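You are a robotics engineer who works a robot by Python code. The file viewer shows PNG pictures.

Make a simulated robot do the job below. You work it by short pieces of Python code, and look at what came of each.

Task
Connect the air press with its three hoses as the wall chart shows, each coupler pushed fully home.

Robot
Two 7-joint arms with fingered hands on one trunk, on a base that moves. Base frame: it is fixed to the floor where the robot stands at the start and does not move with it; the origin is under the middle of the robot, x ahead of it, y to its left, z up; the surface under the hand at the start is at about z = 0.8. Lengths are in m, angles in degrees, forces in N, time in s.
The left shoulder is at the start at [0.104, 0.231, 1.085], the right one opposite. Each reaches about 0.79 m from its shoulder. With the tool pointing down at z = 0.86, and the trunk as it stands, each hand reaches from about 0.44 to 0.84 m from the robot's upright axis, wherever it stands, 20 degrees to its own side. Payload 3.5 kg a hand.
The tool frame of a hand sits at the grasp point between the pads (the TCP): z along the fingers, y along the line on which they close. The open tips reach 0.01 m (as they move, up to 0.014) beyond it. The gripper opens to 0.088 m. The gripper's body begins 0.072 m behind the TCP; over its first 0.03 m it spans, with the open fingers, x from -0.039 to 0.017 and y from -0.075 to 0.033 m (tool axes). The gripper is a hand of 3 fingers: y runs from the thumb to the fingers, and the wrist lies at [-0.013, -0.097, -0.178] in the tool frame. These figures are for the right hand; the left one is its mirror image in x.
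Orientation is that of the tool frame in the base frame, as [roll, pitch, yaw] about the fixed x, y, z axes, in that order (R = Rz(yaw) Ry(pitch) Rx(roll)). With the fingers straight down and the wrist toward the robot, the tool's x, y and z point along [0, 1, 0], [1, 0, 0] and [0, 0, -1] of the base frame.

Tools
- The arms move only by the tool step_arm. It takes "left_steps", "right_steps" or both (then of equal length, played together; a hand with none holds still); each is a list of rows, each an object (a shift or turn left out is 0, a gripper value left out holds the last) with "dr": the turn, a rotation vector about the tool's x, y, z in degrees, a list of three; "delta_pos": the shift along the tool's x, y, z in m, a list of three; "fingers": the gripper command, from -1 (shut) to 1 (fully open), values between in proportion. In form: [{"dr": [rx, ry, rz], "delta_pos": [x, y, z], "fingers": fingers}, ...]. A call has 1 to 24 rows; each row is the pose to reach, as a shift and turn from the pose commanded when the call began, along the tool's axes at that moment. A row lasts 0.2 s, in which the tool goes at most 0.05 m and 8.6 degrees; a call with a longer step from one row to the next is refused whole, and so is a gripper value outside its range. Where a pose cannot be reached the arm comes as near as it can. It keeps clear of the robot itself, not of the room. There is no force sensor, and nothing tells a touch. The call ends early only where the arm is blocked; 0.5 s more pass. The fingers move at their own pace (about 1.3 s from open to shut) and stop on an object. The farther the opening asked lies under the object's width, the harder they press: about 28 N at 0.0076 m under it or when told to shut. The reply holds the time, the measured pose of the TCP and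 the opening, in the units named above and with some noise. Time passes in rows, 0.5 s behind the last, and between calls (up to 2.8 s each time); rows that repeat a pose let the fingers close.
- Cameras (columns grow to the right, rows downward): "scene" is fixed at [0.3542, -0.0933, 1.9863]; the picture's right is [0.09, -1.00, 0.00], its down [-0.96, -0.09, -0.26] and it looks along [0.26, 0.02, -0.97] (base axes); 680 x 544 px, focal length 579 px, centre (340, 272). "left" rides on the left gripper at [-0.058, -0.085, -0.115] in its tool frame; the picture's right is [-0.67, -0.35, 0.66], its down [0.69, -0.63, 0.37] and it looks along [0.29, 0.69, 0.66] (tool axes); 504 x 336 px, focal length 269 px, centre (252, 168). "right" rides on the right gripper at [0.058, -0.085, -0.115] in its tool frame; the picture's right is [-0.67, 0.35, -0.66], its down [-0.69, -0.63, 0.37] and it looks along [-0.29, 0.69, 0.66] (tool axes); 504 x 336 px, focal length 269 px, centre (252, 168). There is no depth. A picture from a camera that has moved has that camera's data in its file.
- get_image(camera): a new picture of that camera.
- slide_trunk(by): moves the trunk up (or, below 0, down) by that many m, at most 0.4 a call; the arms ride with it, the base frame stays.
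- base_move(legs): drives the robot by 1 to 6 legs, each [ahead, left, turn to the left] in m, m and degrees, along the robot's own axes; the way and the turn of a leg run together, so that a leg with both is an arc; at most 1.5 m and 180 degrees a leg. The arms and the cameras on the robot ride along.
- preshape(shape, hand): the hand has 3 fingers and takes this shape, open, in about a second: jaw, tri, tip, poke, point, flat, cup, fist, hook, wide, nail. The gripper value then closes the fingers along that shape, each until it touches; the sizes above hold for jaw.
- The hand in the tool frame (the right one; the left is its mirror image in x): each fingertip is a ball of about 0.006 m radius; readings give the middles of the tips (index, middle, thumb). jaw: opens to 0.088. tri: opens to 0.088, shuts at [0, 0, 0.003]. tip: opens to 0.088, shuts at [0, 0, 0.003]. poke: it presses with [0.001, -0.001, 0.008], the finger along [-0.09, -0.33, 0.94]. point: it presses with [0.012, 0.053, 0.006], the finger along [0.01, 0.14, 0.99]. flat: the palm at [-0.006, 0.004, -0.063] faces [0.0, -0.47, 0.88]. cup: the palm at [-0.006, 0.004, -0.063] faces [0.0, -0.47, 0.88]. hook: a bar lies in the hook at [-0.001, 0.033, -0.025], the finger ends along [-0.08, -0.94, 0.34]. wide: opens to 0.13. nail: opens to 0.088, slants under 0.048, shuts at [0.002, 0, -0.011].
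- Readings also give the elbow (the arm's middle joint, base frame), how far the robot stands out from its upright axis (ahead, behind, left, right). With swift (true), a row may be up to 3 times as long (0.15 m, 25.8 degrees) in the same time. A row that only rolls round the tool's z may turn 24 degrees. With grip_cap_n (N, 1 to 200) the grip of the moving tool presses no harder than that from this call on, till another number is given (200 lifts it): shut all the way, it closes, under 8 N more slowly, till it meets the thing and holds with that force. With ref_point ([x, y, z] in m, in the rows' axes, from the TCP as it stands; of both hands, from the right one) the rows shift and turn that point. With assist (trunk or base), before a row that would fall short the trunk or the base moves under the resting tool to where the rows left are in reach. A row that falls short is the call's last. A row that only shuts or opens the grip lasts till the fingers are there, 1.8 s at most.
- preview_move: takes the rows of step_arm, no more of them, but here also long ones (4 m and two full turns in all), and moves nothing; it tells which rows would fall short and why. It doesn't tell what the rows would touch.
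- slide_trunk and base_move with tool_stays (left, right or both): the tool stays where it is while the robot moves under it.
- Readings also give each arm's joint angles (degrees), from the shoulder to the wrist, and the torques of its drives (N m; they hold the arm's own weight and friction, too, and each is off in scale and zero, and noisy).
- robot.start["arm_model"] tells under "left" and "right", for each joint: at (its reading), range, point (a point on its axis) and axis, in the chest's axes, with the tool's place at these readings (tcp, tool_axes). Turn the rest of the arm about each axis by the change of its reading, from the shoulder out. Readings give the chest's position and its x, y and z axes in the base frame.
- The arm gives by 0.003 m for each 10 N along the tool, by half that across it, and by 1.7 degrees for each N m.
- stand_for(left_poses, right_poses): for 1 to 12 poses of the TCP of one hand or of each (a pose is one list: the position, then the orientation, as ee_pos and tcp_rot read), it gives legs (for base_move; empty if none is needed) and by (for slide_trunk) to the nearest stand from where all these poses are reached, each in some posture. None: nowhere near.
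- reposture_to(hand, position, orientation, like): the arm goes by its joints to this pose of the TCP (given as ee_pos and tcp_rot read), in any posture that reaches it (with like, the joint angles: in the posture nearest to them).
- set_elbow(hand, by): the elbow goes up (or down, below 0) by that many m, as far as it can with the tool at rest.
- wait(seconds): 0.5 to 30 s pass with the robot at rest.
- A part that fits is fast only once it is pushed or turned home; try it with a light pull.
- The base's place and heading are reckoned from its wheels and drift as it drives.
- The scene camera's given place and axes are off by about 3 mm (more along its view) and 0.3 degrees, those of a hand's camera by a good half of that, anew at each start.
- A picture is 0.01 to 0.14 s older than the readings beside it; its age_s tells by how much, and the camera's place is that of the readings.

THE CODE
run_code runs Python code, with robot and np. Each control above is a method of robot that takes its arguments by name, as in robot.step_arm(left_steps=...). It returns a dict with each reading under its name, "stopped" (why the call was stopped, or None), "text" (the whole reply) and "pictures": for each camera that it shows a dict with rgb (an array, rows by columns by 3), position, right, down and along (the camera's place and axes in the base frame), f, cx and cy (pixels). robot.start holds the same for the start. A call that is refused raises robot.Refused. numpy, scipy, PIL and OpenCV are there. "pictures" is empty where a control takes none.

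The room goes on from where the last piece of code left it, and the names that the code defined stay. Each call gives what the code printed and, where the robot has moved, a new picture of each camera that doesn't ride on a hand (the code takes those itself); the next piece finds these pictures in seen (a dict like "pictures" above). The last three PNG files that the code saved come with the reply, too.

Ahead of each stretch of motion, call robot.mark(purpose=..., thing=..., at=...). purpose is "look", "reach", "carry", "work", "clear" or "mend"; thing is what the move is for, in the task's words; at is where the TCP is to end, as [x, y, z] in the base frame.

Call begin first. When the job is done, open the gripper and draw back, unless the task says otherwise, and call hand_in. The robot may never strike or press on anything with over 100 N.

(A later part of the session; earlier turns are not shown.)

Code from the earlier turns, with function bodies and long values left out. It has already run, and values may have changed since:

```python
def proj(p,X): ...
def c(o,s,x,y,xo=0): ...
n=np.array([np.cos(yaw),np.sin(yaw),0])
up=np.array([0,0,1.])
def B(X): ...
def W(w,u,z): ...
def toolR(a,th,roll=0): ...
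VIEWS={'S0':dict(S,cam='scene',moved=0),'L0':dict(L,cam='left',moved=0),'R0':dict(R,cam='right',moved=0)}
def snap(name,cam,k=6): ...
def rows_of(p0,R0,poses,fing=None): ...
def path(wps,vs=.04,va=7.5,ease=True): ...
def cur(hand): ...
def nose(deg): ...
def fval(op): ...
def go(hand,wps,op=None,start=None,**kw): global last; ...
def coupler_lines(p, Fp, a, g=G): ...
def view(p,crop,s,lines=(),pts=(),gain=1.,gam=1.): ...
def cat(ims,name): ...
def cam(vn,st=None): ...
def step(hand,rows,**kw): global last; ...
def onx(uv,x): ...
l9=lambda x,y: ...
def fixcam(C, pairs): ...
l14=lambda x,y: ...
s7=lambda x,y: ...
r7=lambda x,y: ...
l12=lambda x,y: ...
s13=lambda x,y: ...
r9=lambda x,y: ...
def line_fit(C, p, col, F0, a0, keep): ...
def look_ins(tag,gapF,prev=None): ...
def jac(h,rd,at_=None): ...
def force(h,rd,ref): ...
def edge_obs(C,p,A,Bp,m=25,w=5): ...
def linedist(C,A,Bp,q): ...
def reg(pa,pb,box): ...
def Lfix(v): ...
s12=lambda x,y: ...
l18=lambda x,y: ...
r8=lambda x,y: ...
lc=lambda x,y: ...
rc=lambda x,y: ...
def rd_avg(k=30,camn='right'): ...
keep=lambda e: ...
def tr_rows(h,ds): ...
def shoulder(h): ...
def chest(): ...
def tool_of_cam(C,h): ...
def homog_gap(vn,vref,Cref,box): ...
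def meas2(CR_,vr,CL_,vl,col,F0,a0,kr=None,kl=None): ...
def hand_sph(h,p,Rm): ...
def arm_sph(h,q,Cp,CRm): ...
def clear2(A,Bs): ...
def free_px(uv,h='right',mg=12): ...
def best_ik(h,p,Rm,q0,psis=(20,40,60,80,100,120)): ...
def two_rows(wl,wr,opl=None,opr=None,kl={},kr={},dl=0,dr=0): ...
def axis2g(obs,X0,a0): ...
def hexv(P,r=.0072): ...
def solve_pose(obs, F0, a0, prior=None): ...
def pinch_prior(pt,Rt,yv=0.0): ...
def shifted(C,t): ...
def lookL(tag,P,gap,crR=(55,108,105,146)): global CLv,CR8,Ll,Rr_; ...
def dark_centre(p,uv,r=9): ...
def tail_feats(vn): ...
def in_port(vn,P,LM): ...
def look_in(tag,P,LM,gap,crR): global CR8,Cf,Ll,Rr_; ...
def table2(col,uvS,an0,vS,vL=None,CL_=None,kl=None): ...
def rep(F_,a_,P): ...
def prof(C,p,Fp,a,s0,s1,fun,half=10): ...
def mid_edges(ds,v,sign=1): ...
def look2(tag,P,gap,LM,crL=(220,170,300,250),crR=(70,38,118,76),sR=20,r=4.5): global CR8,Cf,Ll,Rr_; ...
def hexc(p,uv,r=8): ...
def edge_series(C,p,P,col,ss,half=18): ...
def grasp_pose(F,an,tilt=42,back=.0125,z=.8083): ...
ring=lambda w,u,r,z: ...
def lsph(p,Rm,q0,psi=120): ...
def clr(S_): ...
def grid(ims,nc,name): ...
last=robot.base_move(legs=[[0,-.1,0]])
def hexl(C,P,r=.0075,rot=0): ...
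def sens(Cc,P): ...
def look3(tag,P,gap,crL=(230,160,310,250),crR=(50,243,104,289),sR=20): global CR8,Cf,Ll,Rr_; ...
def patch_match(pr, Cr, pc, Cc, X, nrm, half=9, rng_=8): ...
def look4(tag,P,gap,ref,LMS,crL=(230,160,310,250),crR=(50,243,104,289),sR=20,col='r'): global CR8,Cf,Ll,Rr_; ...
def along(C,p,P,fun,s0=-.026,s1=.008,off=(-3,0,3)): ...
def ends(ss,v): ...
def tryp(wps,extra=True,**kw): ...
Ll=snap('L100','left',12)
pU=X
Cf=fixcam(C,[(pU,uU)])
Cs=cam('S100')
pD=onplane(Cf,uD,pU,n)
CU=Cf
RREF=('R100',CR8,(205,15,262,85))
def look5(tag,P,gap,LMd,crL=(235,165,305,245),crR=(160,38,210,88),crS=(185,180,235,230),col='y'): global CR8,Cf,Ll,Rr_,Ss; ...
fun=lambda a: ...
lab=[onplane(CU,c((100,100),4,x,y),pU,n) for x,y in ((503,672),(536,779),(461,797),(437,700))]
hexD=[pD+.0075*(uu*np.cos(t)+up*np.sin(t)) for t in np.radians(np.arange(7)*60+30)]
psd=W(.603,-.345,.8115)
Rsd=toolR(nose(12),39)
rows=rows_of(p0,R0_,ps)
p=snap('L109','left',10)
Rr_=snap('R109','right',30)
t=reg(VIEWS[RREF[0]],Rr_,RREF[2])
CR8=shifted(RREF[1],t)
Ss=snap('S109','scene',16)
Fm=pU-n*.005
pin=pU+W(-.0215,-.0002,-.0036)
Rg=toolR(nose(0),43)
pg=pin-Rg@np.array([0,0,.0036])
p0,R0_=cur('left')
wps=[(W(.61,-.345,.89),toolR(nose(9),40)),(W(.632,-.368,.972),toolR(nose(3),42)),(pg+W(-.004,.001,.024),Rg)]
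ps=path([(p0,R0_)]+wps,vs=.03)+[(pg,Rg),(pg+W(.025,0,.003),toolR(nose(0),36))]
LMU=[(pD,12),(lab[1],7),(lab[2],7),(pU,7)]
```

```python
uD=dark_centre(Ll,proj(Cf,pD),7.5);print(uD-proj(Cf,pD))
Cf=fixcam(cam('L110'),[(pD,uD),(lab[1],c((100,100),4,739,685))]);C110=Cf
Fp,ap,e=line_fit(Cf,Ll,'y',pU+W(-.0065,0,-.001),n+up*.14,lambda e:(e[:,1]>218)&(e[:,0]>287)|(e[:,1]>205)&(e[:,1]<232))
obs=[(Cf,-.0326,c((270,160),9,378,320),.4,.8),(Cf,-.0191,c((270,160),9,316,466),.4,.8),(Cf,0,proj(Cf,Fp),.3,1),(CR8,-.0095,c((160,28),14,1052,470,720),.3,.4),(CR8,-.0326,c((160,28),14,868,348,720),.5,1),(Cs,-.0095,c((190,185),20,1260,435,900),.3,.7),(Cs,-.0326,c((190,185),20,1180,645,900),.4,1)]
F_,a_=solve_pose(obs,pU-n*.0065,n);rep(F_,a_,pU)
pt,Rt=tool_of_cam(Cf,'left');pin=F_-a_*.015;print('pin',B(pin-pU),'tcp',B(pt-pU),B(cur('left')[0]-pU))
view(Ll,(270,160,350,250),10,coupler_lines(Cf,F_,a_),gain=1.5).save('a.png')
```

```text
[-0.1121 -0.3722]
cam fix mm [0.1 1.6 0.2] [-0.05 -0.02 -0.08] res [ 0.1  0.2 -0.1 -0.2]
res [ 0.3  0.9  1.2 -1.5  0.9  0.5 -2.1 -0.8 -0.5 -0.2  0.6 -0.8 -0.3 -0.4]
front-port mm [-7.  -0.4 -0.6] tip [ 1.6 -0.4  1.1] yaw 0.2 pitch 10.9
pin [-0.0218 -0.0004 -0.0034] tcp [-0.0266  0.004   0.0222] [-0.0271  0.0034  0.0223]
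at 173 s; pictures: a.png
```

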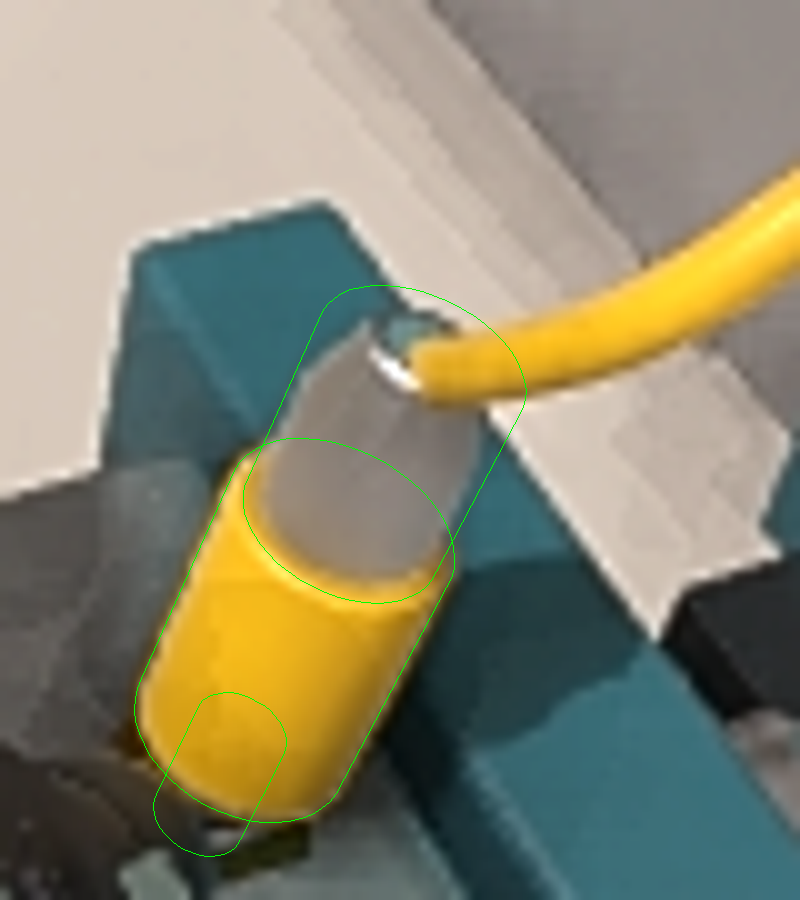

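```python
step('left',tr_rows('left',[(.0012,-.003,-.006),(.0022,-.0037,-.016),(.0024,-.0037,-.023)]))
LMU=[(pD,12),(lab[1],7)];LREF=('L110',C110)
look5('111',pU,.0065,LMU,crL=(235,170,305,250),crR=(160,33,210,83),crS=(190,185,230,230))
pt,Rt=tool_of_cam(Cf,'left');print('pinch - pin',B(pt+Rt@np.array([0,0,.0036])-pin))
```

```text
t 174.3 stopped None left B [ 0.6569 -0.3949  0.9412] rot [-179.8, -43.0, -15.8] open 0.0255 
 tips [[0.0007, 0.0176, 0.0027], [0.0066, -0.0029, -0.0405], [-0.0004, -0.019, 0.0017]] 
 q [72.8, 108.4, -67.6, 106.5, 161.6, -41.7, -107.2] elbow [ 0.264 -0.539  1.145] tq [5.07, 5.99, 5.1, -0.81, 0.29, 0.12, -0.1] chest [0.1692, -0.0308, 1.0612]
lm 0.592 [1.02 1.75]
lm 0.502 [10.46 -0.62]
reg [0.02 0.02] tcp-port [-0.0241 -0.0009 -0.0004]
R across [np.float64(1.6), np.float64(1.49), np.float64(1.56)]
S across [np.float64(0.43), np.float64(0.29), np.float64(0.28)]
pinch - pin [ 0.0002 -0.0005  0.0004]
at 174 s; pictures: scene, a.png
```

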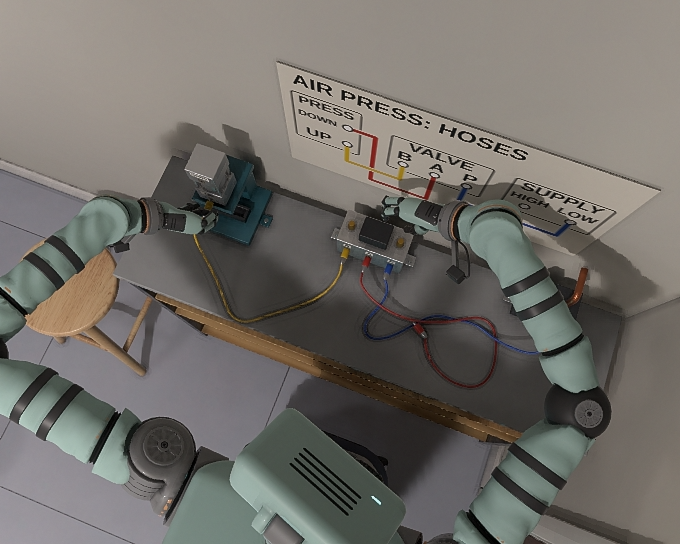

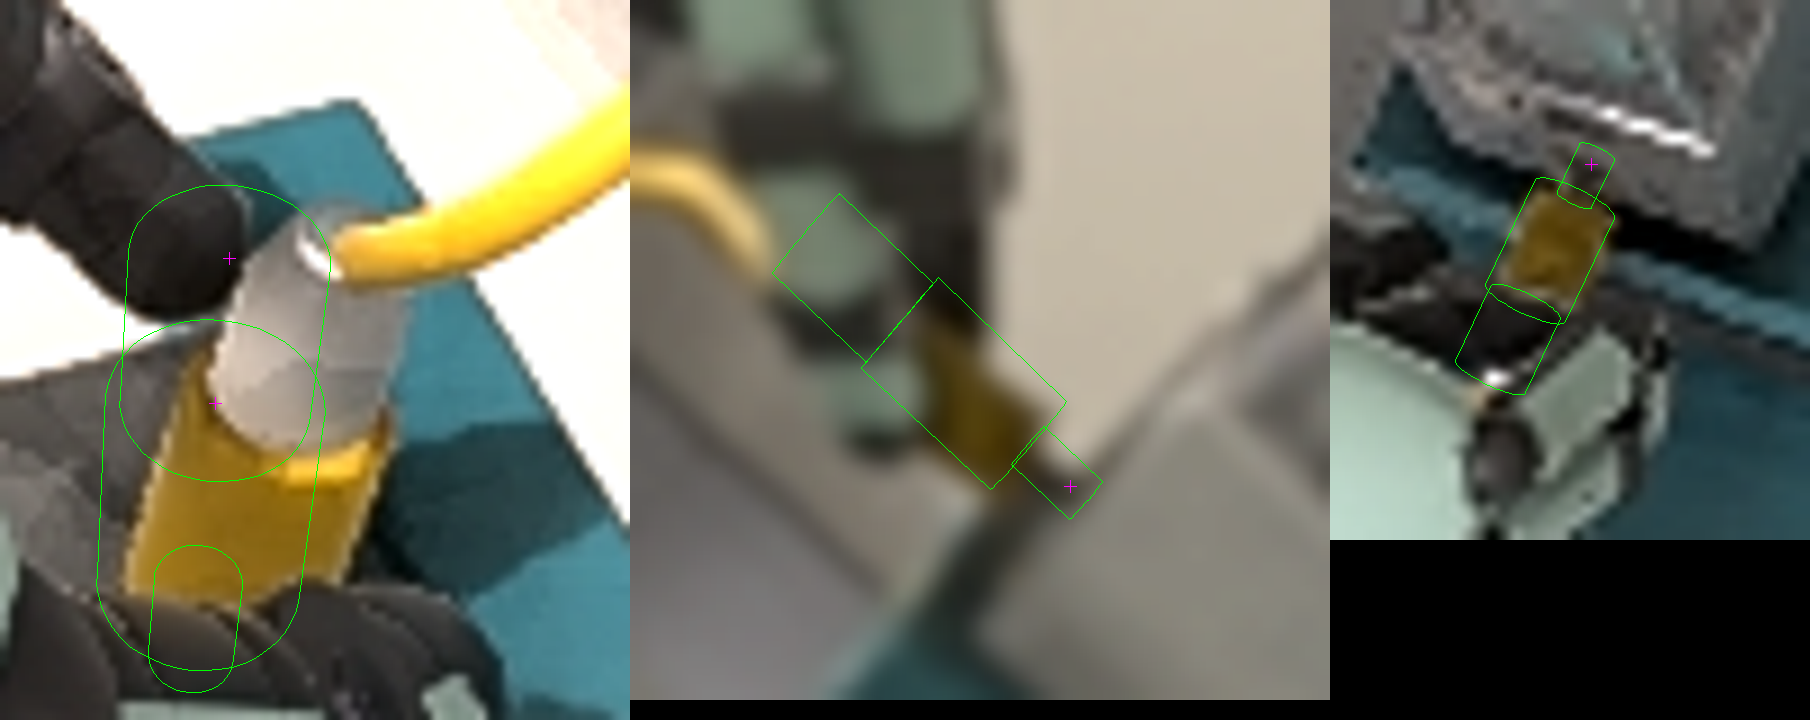

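```python
p0,R0_=cur('left');pc=p0+W(-.0003,.0012,0);R1=toolR(nose(0),37);tp=np.array([0,0,.0036]);pinc=pc+R0_@tp
Rm_=toolR(nose(0),40)
ps=[(pc,R0_)]*4+[(pinc+W(0,0,.0017)-Rm_@tp,Rm_),(pinc+W(-.0002,0,.0034)-R1@tp,R1)]
rows=rows_of(p0,R0_,ps)
for r_ in rows[1:]:r_['fingers']=-1
print(robot.preview_move(left_steps=rows)['text'].split('\n')[0])
robot.mark(purpose='work',thing='yellow hose coupler into press UP',at=[float(v) for v in pc+W(.012,0,.003)])
step('left',rows,grip_cap_n=10);REFL=[last]
def look6(tag,P,gap,pts_,**kw):
    look5(tag,P,gap,pts_,**kw);view(Ll,(100,150,400,336),5,[proj(Cf,np.array(lab)),proj(Cf,np.array(hexD))]+coupler_lines(Cf,P-n*gap,n),gain=1.8).save('b.png')
look6('112',pU,.0068,[(lab[1],6)],crL=(235,170,305,250),crR=(160,33,210,83),crS=(190,185,230,230))
```

```text
every row is in reach
t 176.9 stopped None left B [ 0.6567 -0.3928  0.9469] rot [179.9, -37.4, -15.5] open 0.0089 
 tips [[0.0004, 0.01, 0.0032], [0.0078, -0.0028, -0.0491], [0.0002, -0.0106, 0.0022]] 
 q [76.2, 105.7, -68.9, 103.2, 158.7, -49.2, -96.8] elbow [ 0.275 -0.537  1.147] tq [5.88, 6.86, 5.61, -1.0, 0.4, 0.0, -0.04] chest [0.1667, -0.0308, 1.0661]
lm 0.976 [-1.7   2.36]
cam fix mm [ 0.8 -1.   0.4] [ 0.05  0.03 -0.01] res [ 0.  -0.1]
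reg [ 0.03 -0.18] tcp-port [-0.0267  0.0004  0.0043]
R across [np.float64(-0.17), np.float64(0.05), np.float64(0.17)]
S across [np.float64(-0.39), np.float64(-0.3), np.float64(-0.3)]
at 177 s; pictures: scene, a.png, b.png
```

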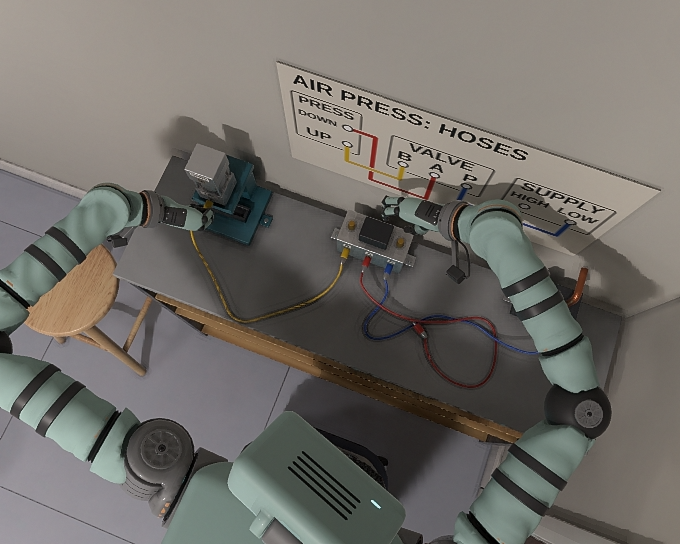

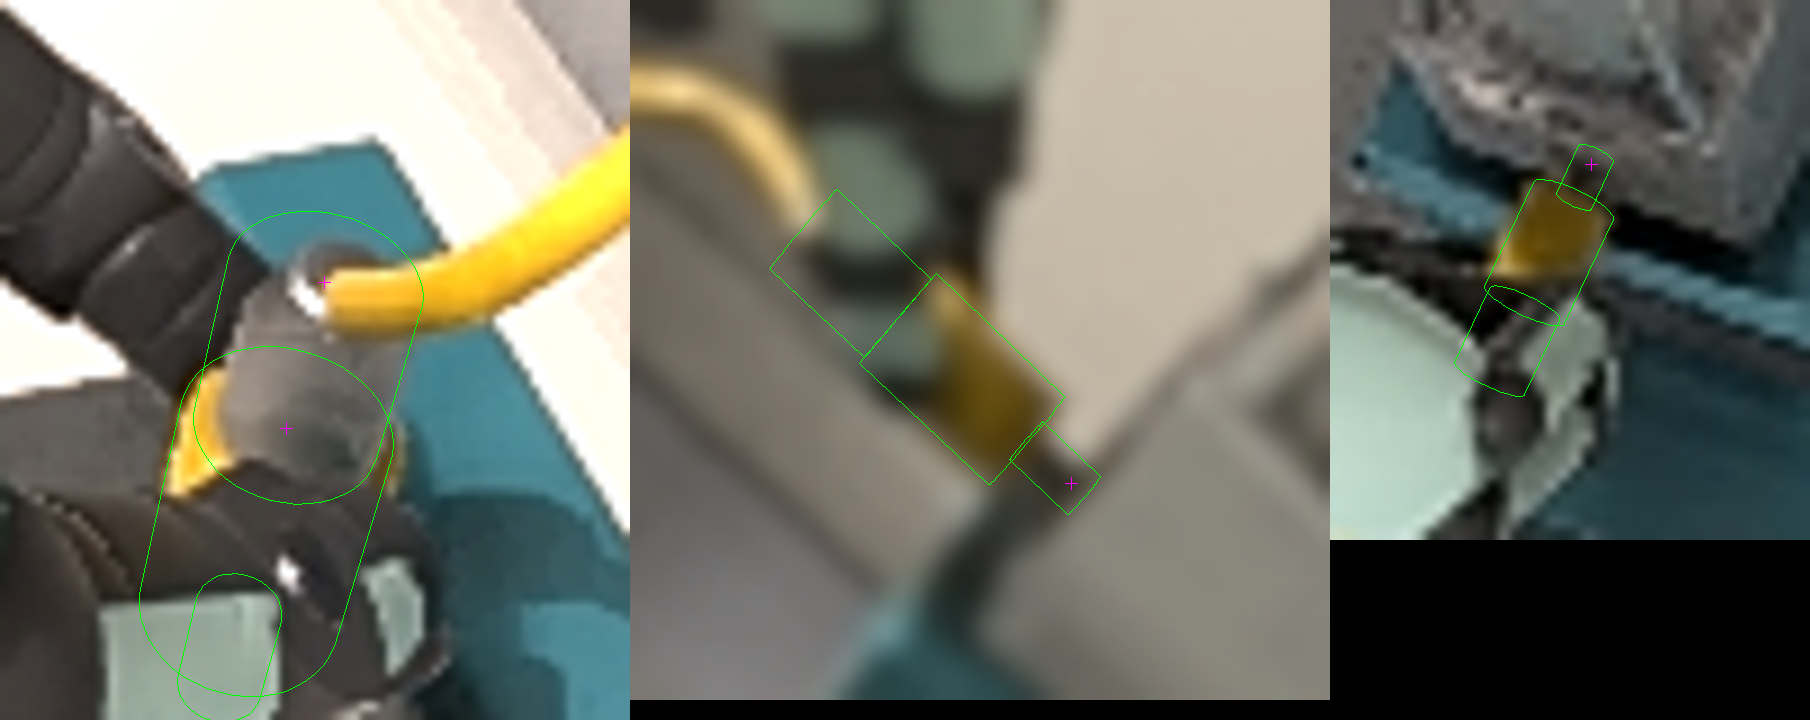

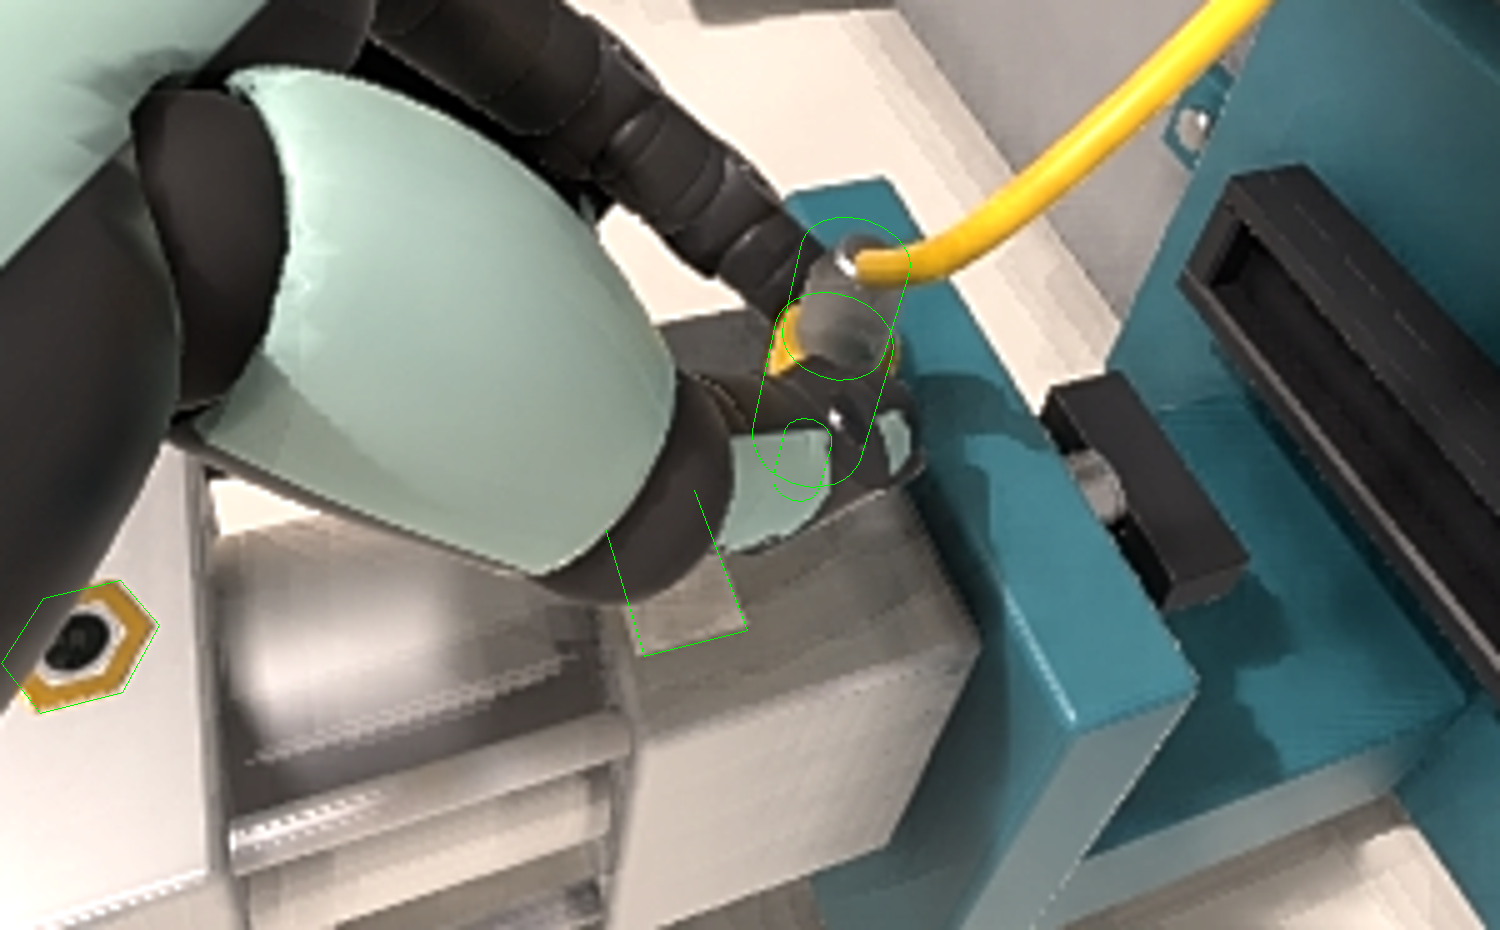

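```python
rows=tr_rows('left',[(.003,0,0),(.006,-.0001,-.0001),(.009,-.0003,-.0003),(.012,-.0005,-.0005)])
step('left',rows,grip_cap_n=14);print('F',force('left',last,REFL))
look6('113',pU,.002,[(lab[1],6)],crL=(235,170,305,250),crR=(160,33,210,83),crS=(190,185,230,230))
```

```text
t 178.3 stopped None left B [ 0.6647 -0.3934  0.9475] rot [179.8, -37.0, -15.7] open 0.0088 
 tips [[-0.0011, 0.008, 0.0033], [0.0071, -0.0014, -0.0493], [-0.0045, -0.0112, 0.0016]] 
 q [76.8, 103.3, -68.4, 100.3, 158.1, -51.3, -95.1] elbow [ 0.288 -0.536  1.142] tq [6.08, 5.2, 5.66, -2.69, -0.06, 1.18, -0.56] chest [0.1637, -0.0311, 1.0664]
F [12.1  0.2 -4. ]
lm 0.697 [-2.71 -4.69]
reg [0.26 0.95] tcp-port [-0.0182  0.001   0.0054]
R across [np.float64(-2.1), np.float64(0.57), np.float64(0.59)]
S across [np.float64(-1.76), np.float64(-0.08), np.float64(-0.07)]
at 178 s; pictures: scene, a.png, b.png
```

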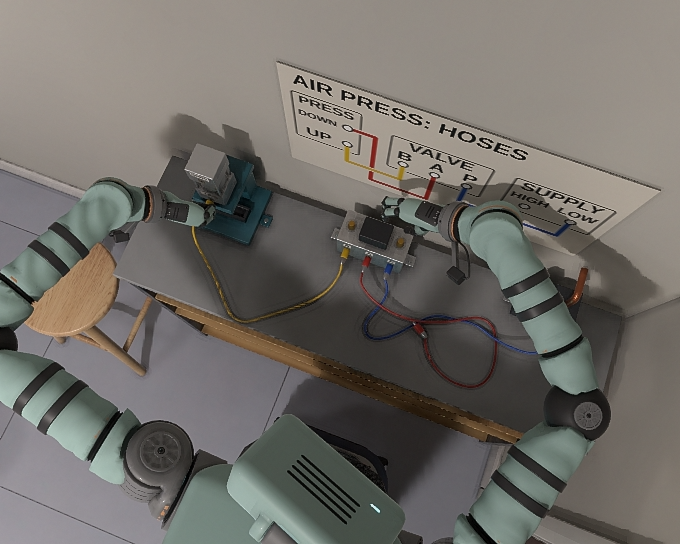

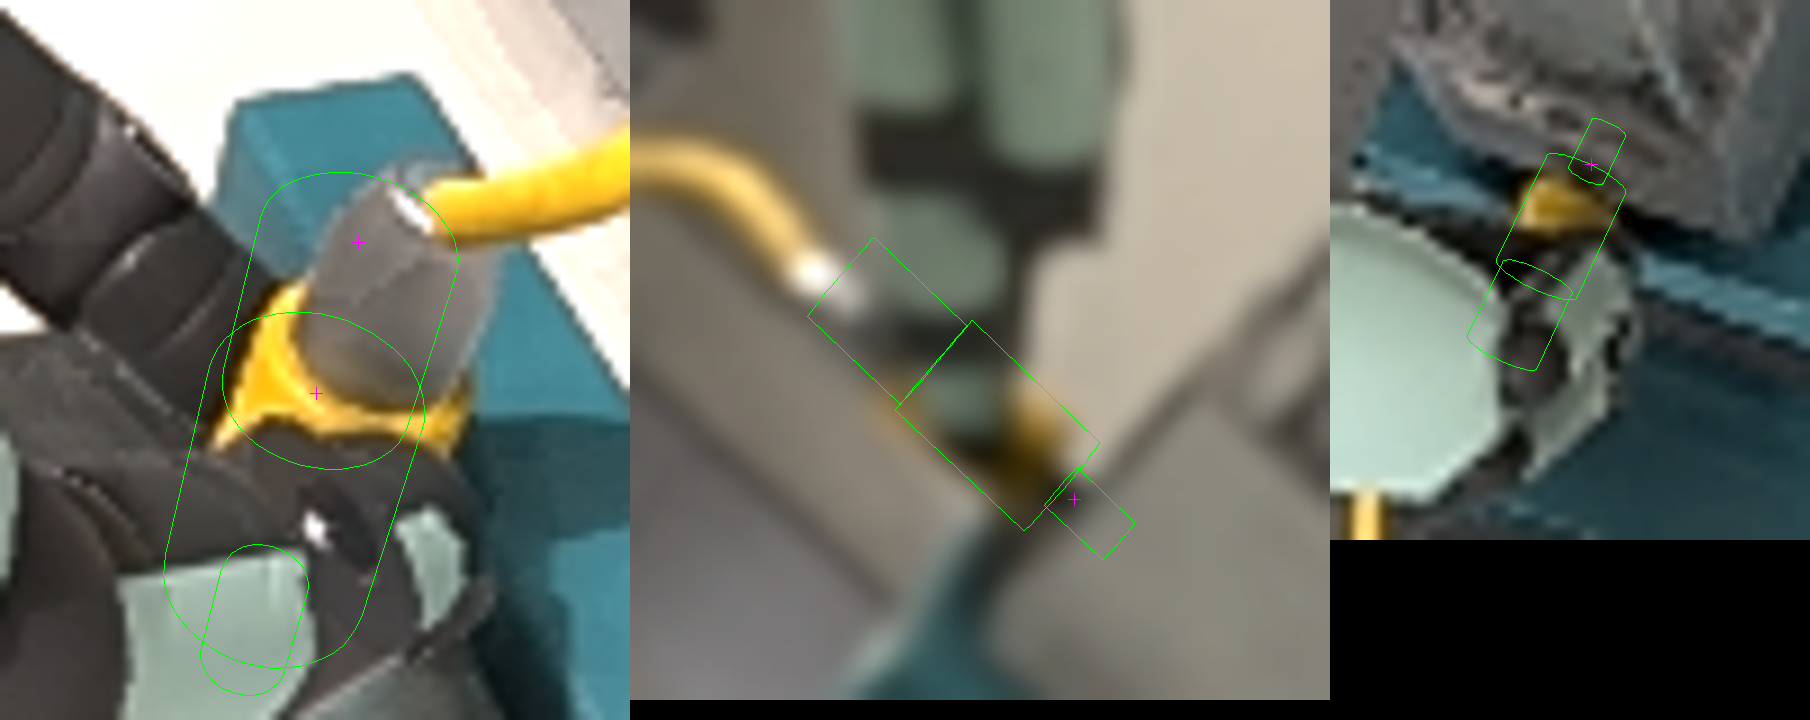

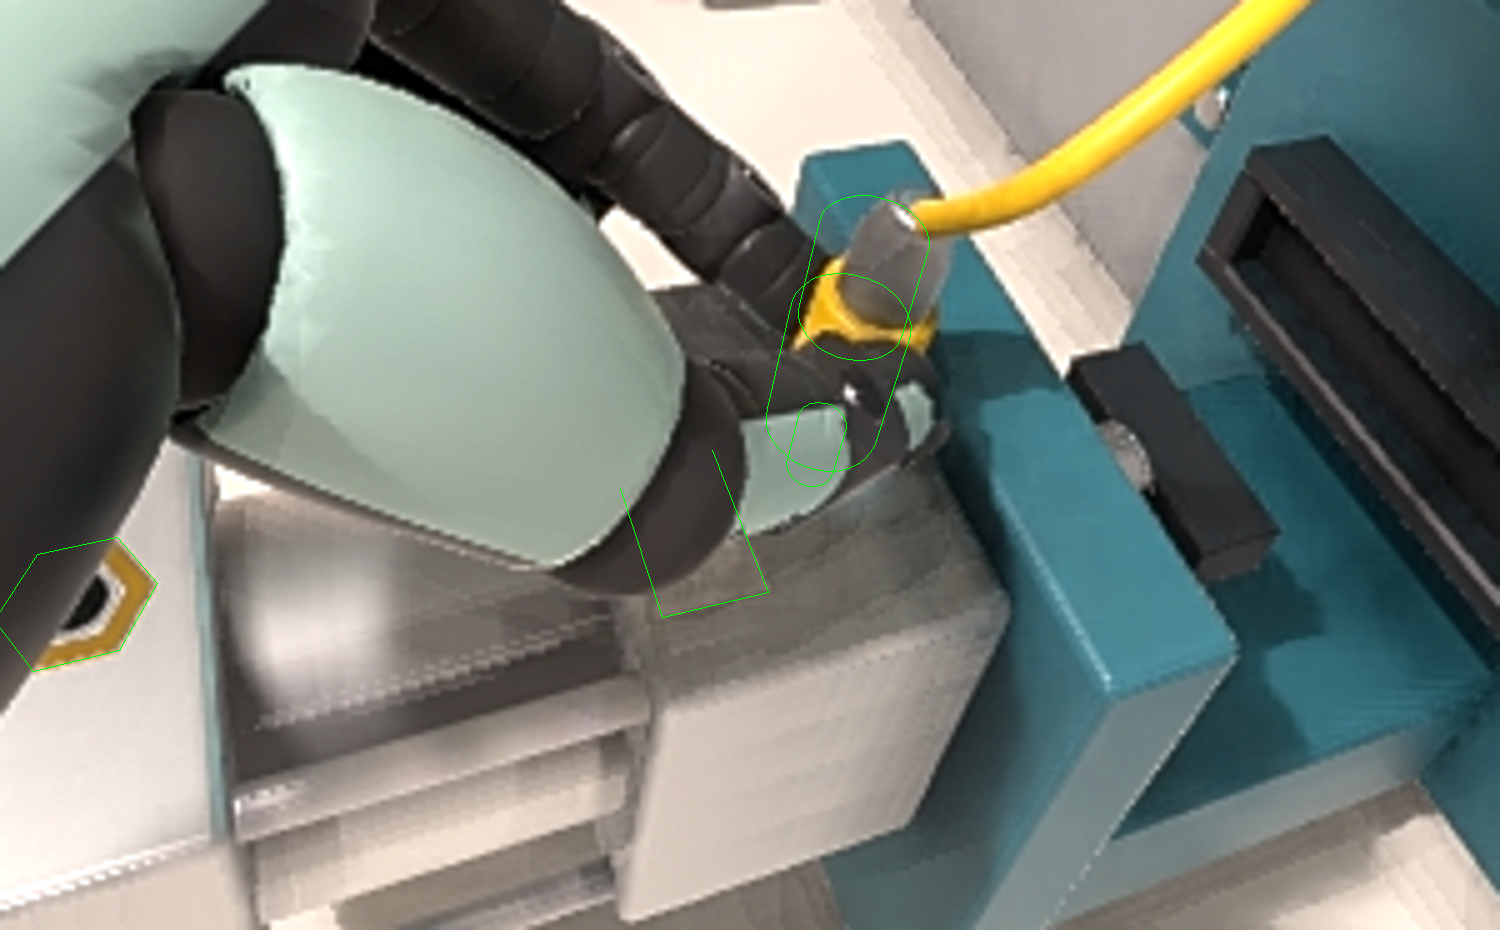

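```python
rows=tr_rows('left',[(0,.0005,.0015),(.001,.0009,.003),(.003,.0009,.003)])
step('left',rows);print('F',force('left',last,REFL))
look6('114',pU,.002,[],crL=(235,160,305,240),crR=(160,33,210,83),crS=(190,185,230,230))
```

```text
t 179.4 stopped None left B [ 0.6697 -0.3927  0.9527] rot [179.7, -37.1, -15.6] open 0.0075 
 tips [[-0.0027, 0.0055, 0.0021], [0.0071, -0.0014, -0.0493], [-0.0006, -0.0041, 0.0008]] 
 q [77.4, 102.7, -68.1, 99.4, 157.8, -52.1, -94.1] elbow [ 0.287 -0.537  1.142] tq [4.35, 5.32, 3.13, -1.94, -0.47, 0.19, -0.24] chest [0.1641, -0.0314, 1.0664]
F [ 6.8 -1.3 -7.5]
reg [-0.12  0.49] tcp-port [-0.0127  0.0021  0.0111]
R across [np.float64(2.09), np.float64(2.15), np.float64(2.19)]
S across [np.float64(0.16), np.float64(1.77), np.float64(1.99)]
at 179 s; pictures: scene, a.png, b.png
```

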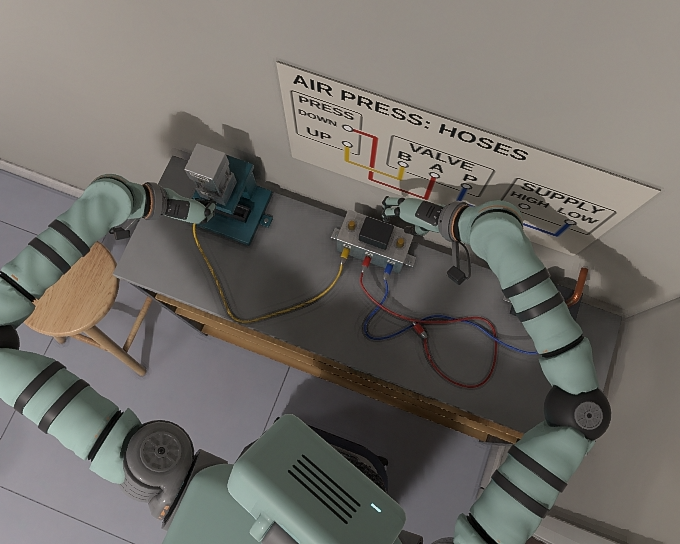

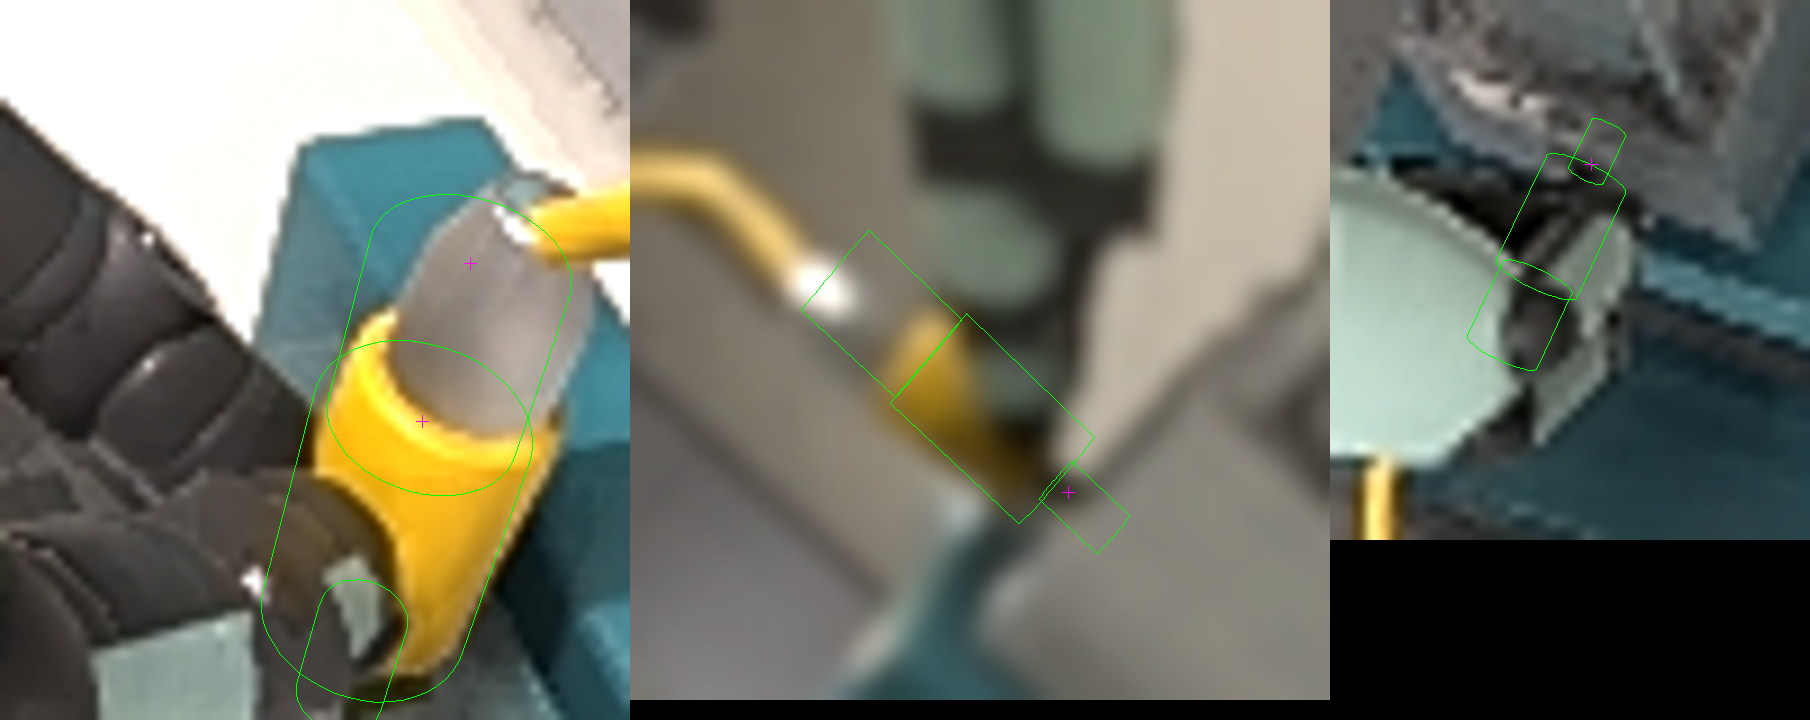

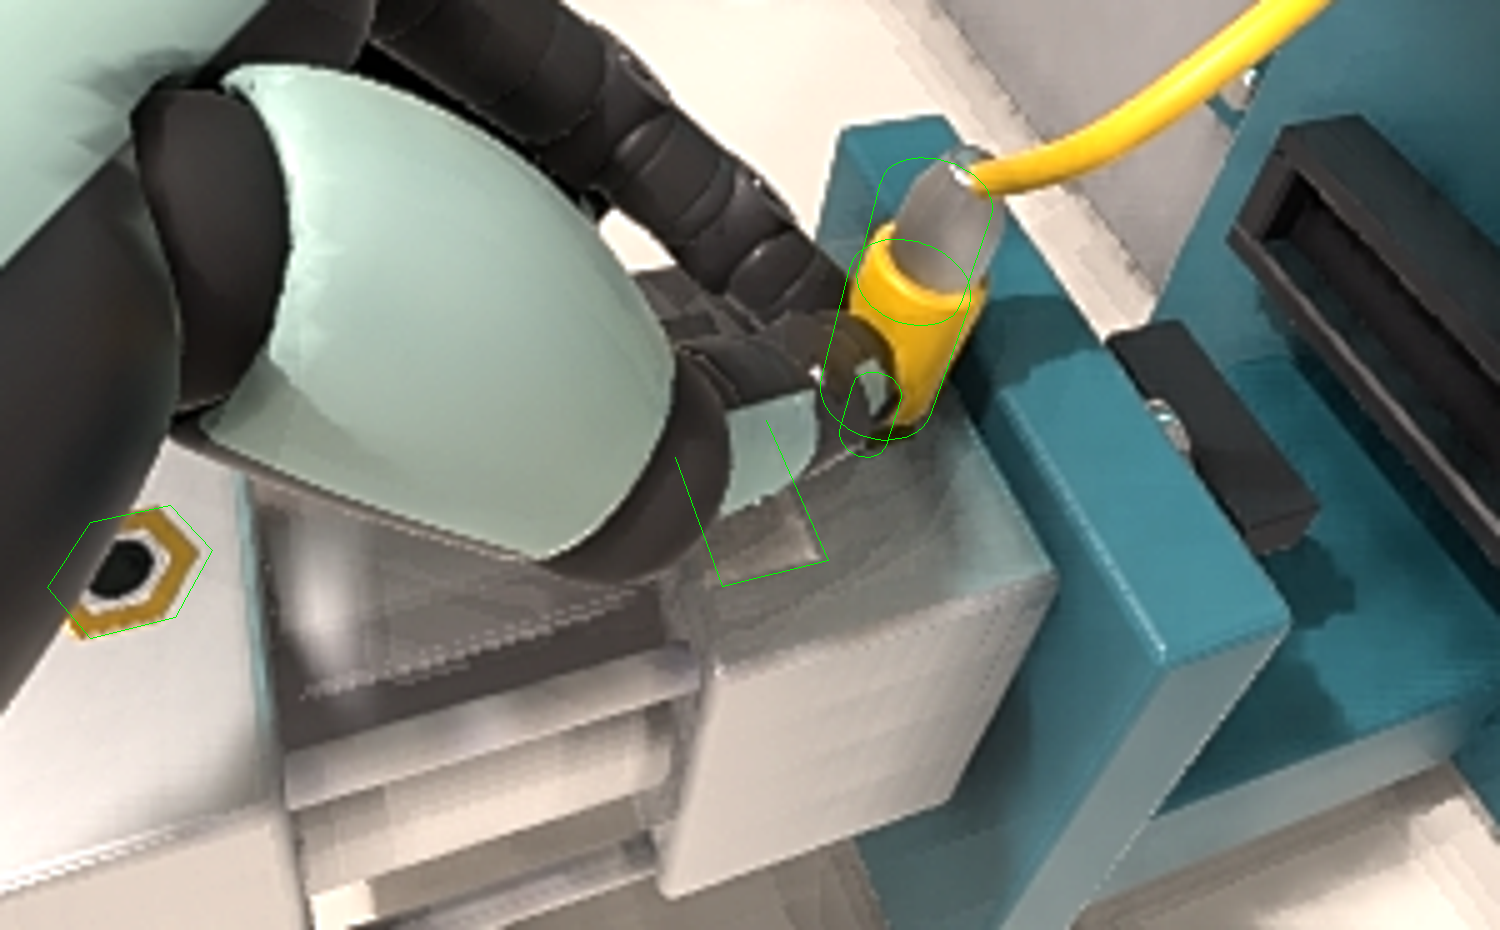

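```python
pt,Rt=cur('left')
robot.mark(purpose='mend',thing='yellow hose coupler in press UP, gripped lower',at=[float(v) for v in pU+W(-.021,.0005,-.0017)])
rows=tr_rows('left',[(-.003,0,.002),(-.006,-.0003,.001),(-.009,-.0003,-.004),(-.009,-.0003,-.008)])
for r_ in rows:r_['fingers']=fval(.024)
step('left',rows);print('F',force('left',last,REFL))
look6('115',pU,.0045,[(lab[1],6)],crL=(235,165,305,245),crR=(160,33,210,83),crS=(190,185,230,230))
```

```text
t 180.5 stopped None left B [ 0.6634 -0.3937  0.9405] rot [179.8, -37.1, -15.6] open 0.0252 
 tips [[-0.0001, 0.0181, 0.0026], [0.0077, -0.0033, -0.0389], [0.0005, -0.0191, 0.0027]] 
 q [75.4, 104.2, -68.3, 101.6, 158.5, -49.6, -96.9] elbow [ 0.284 -0.538  1.138] tq [5.44, 6.95, 5.24, -0.87, 0.36, 0.04, -0.11] chest [0.1669, -0.0312, 1.0656]
F [ 0.8  0.  -0.9]
lm 0.522 [-3.64 -9.61]
reg [-0.14  0.2 ] tcp-port [-0.0203  0.0001 -0.0012]
R across [np.float64(-0.43), np.float64(0.47), np.float64(0.56)]
S across [np.float64(0.37), np.float64(0.39), np.float64(0.43)]
at 181 s; pictures: scene, a.png, b.png
```

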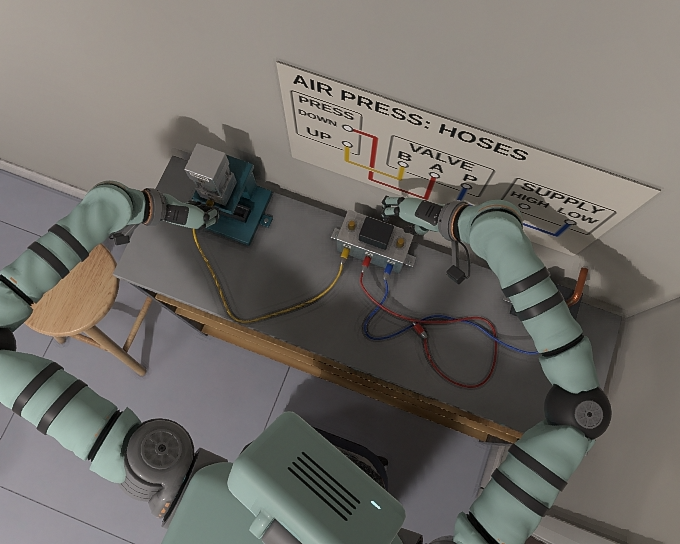

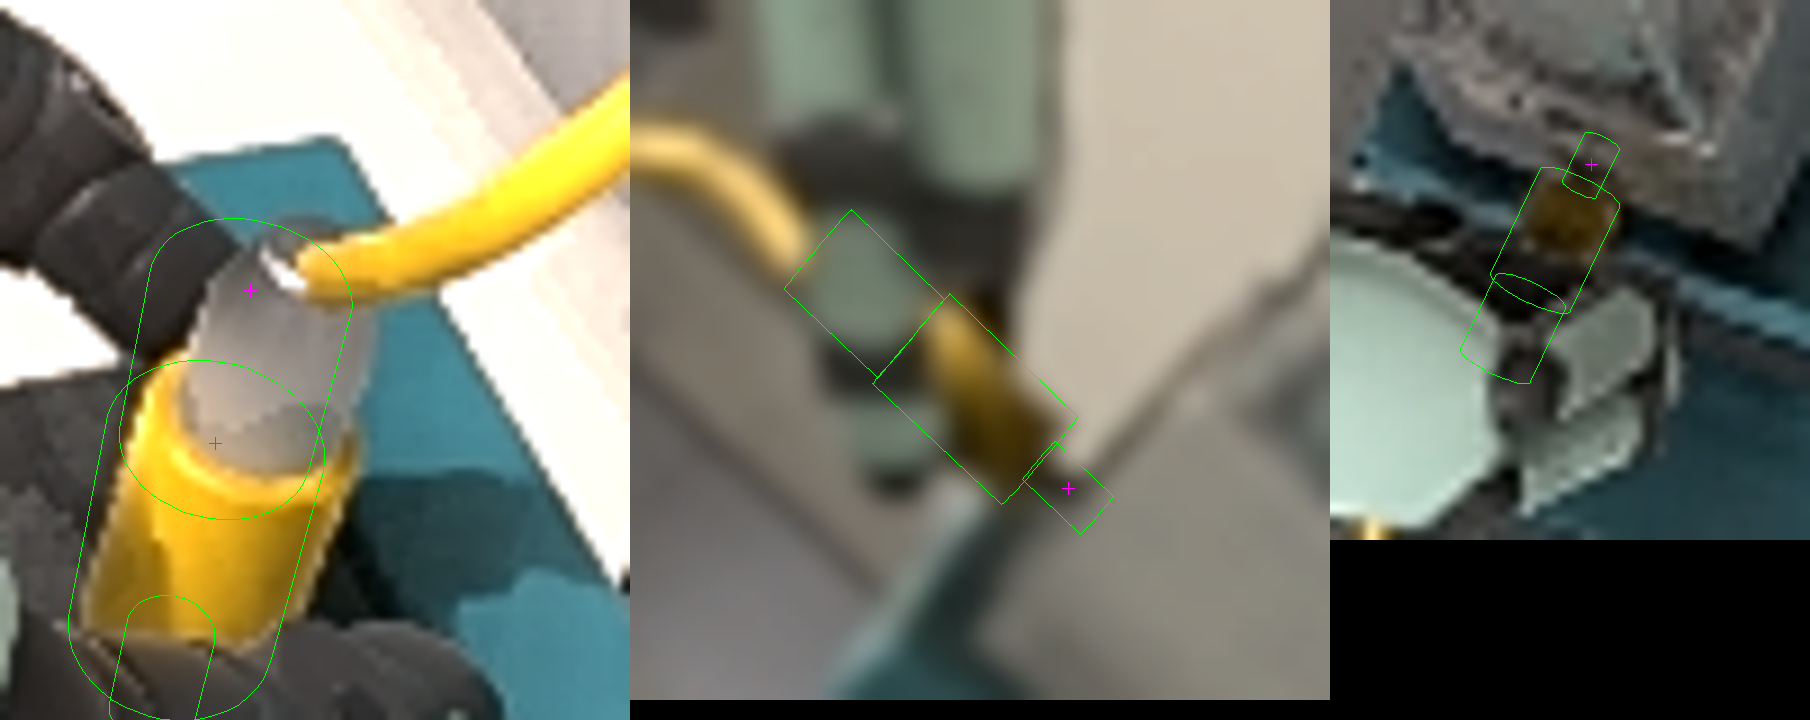

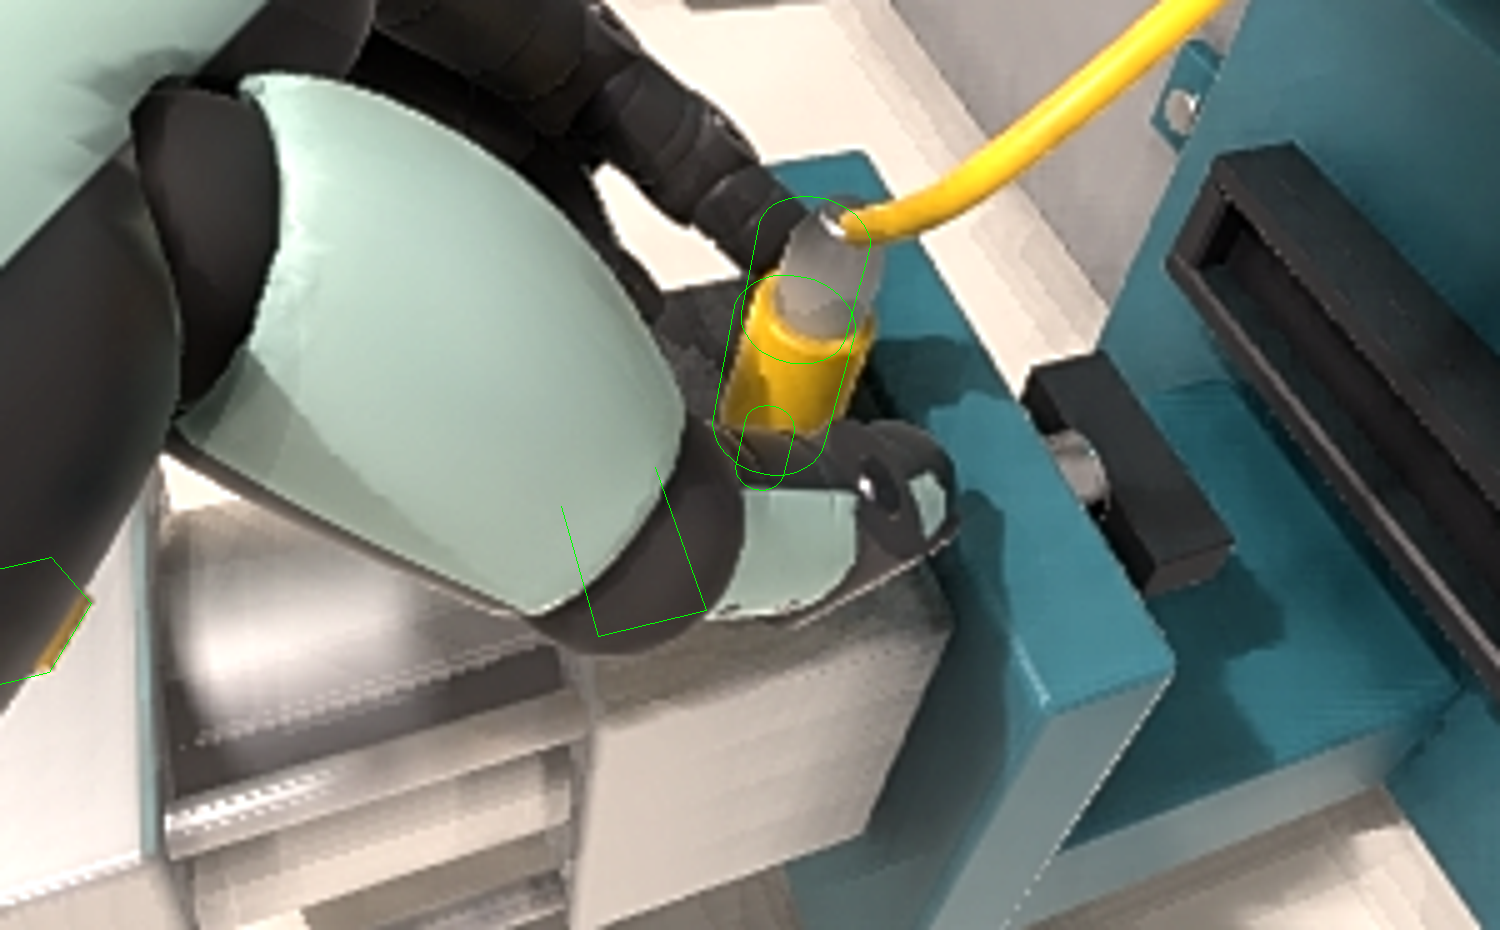

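```python
rows=tr_rows('left',[(-.003,.0007,-.0005)]*4+[(-.003,.0007,.001),(-.003,.0007,.0023)])
for r_ in rows[1:]:r_['fingers']=-1
robot.mark(purpose='work',thing='yellow hose coupler into press UP',at=[float(v) for v in pU+W(-.011,0,.002)])
step('left',rows,grip_cap_n=10);REFL=[last]
look6('116',pU,.006,[(lab[1],6)],crL=(235,165,305,245),crR=(160,33,210,83),crS=(190,185,230,230))
```

```text
t 183.0 stopped None left B [ 0.6603 -0.3934  0.9421] rot [180.0, -37.2, -15.7] open 0.0106 
 tips [[-0.0003, 0.009, 0.0027], [0.0068, -0.0033, -0.0487], [-0.0001, -0.0102, 0.002]] 
 q [75.4, 104.7, -68.2, 102.3, 158.4, -49.5, -96.6] elbow [ 0.28  -0.538  1.142] tq [6.39, 6.56, 6.3, -1.29, 0.46, 0.4, -0.24] chest [0.1671, -0.0311, 1.0655]
lm 0.961 [-0.02  0.51]
cam fix mm [ 0.  -0.2  0.1] [0.01 0.   0.  ] res [ 0. -0.]
reg [-0.03  0.02] tcp-port [-0.0229  0.0015 -0.0008]
R across [np.float64(-0.87), np.float64(-0.61), np.float64(-0.64)]
S across [np.float64(-0.32), np.float64(-0.29), np.float64(-0.26)]
at 183 s; pictures: scene, a.png, b.png
```

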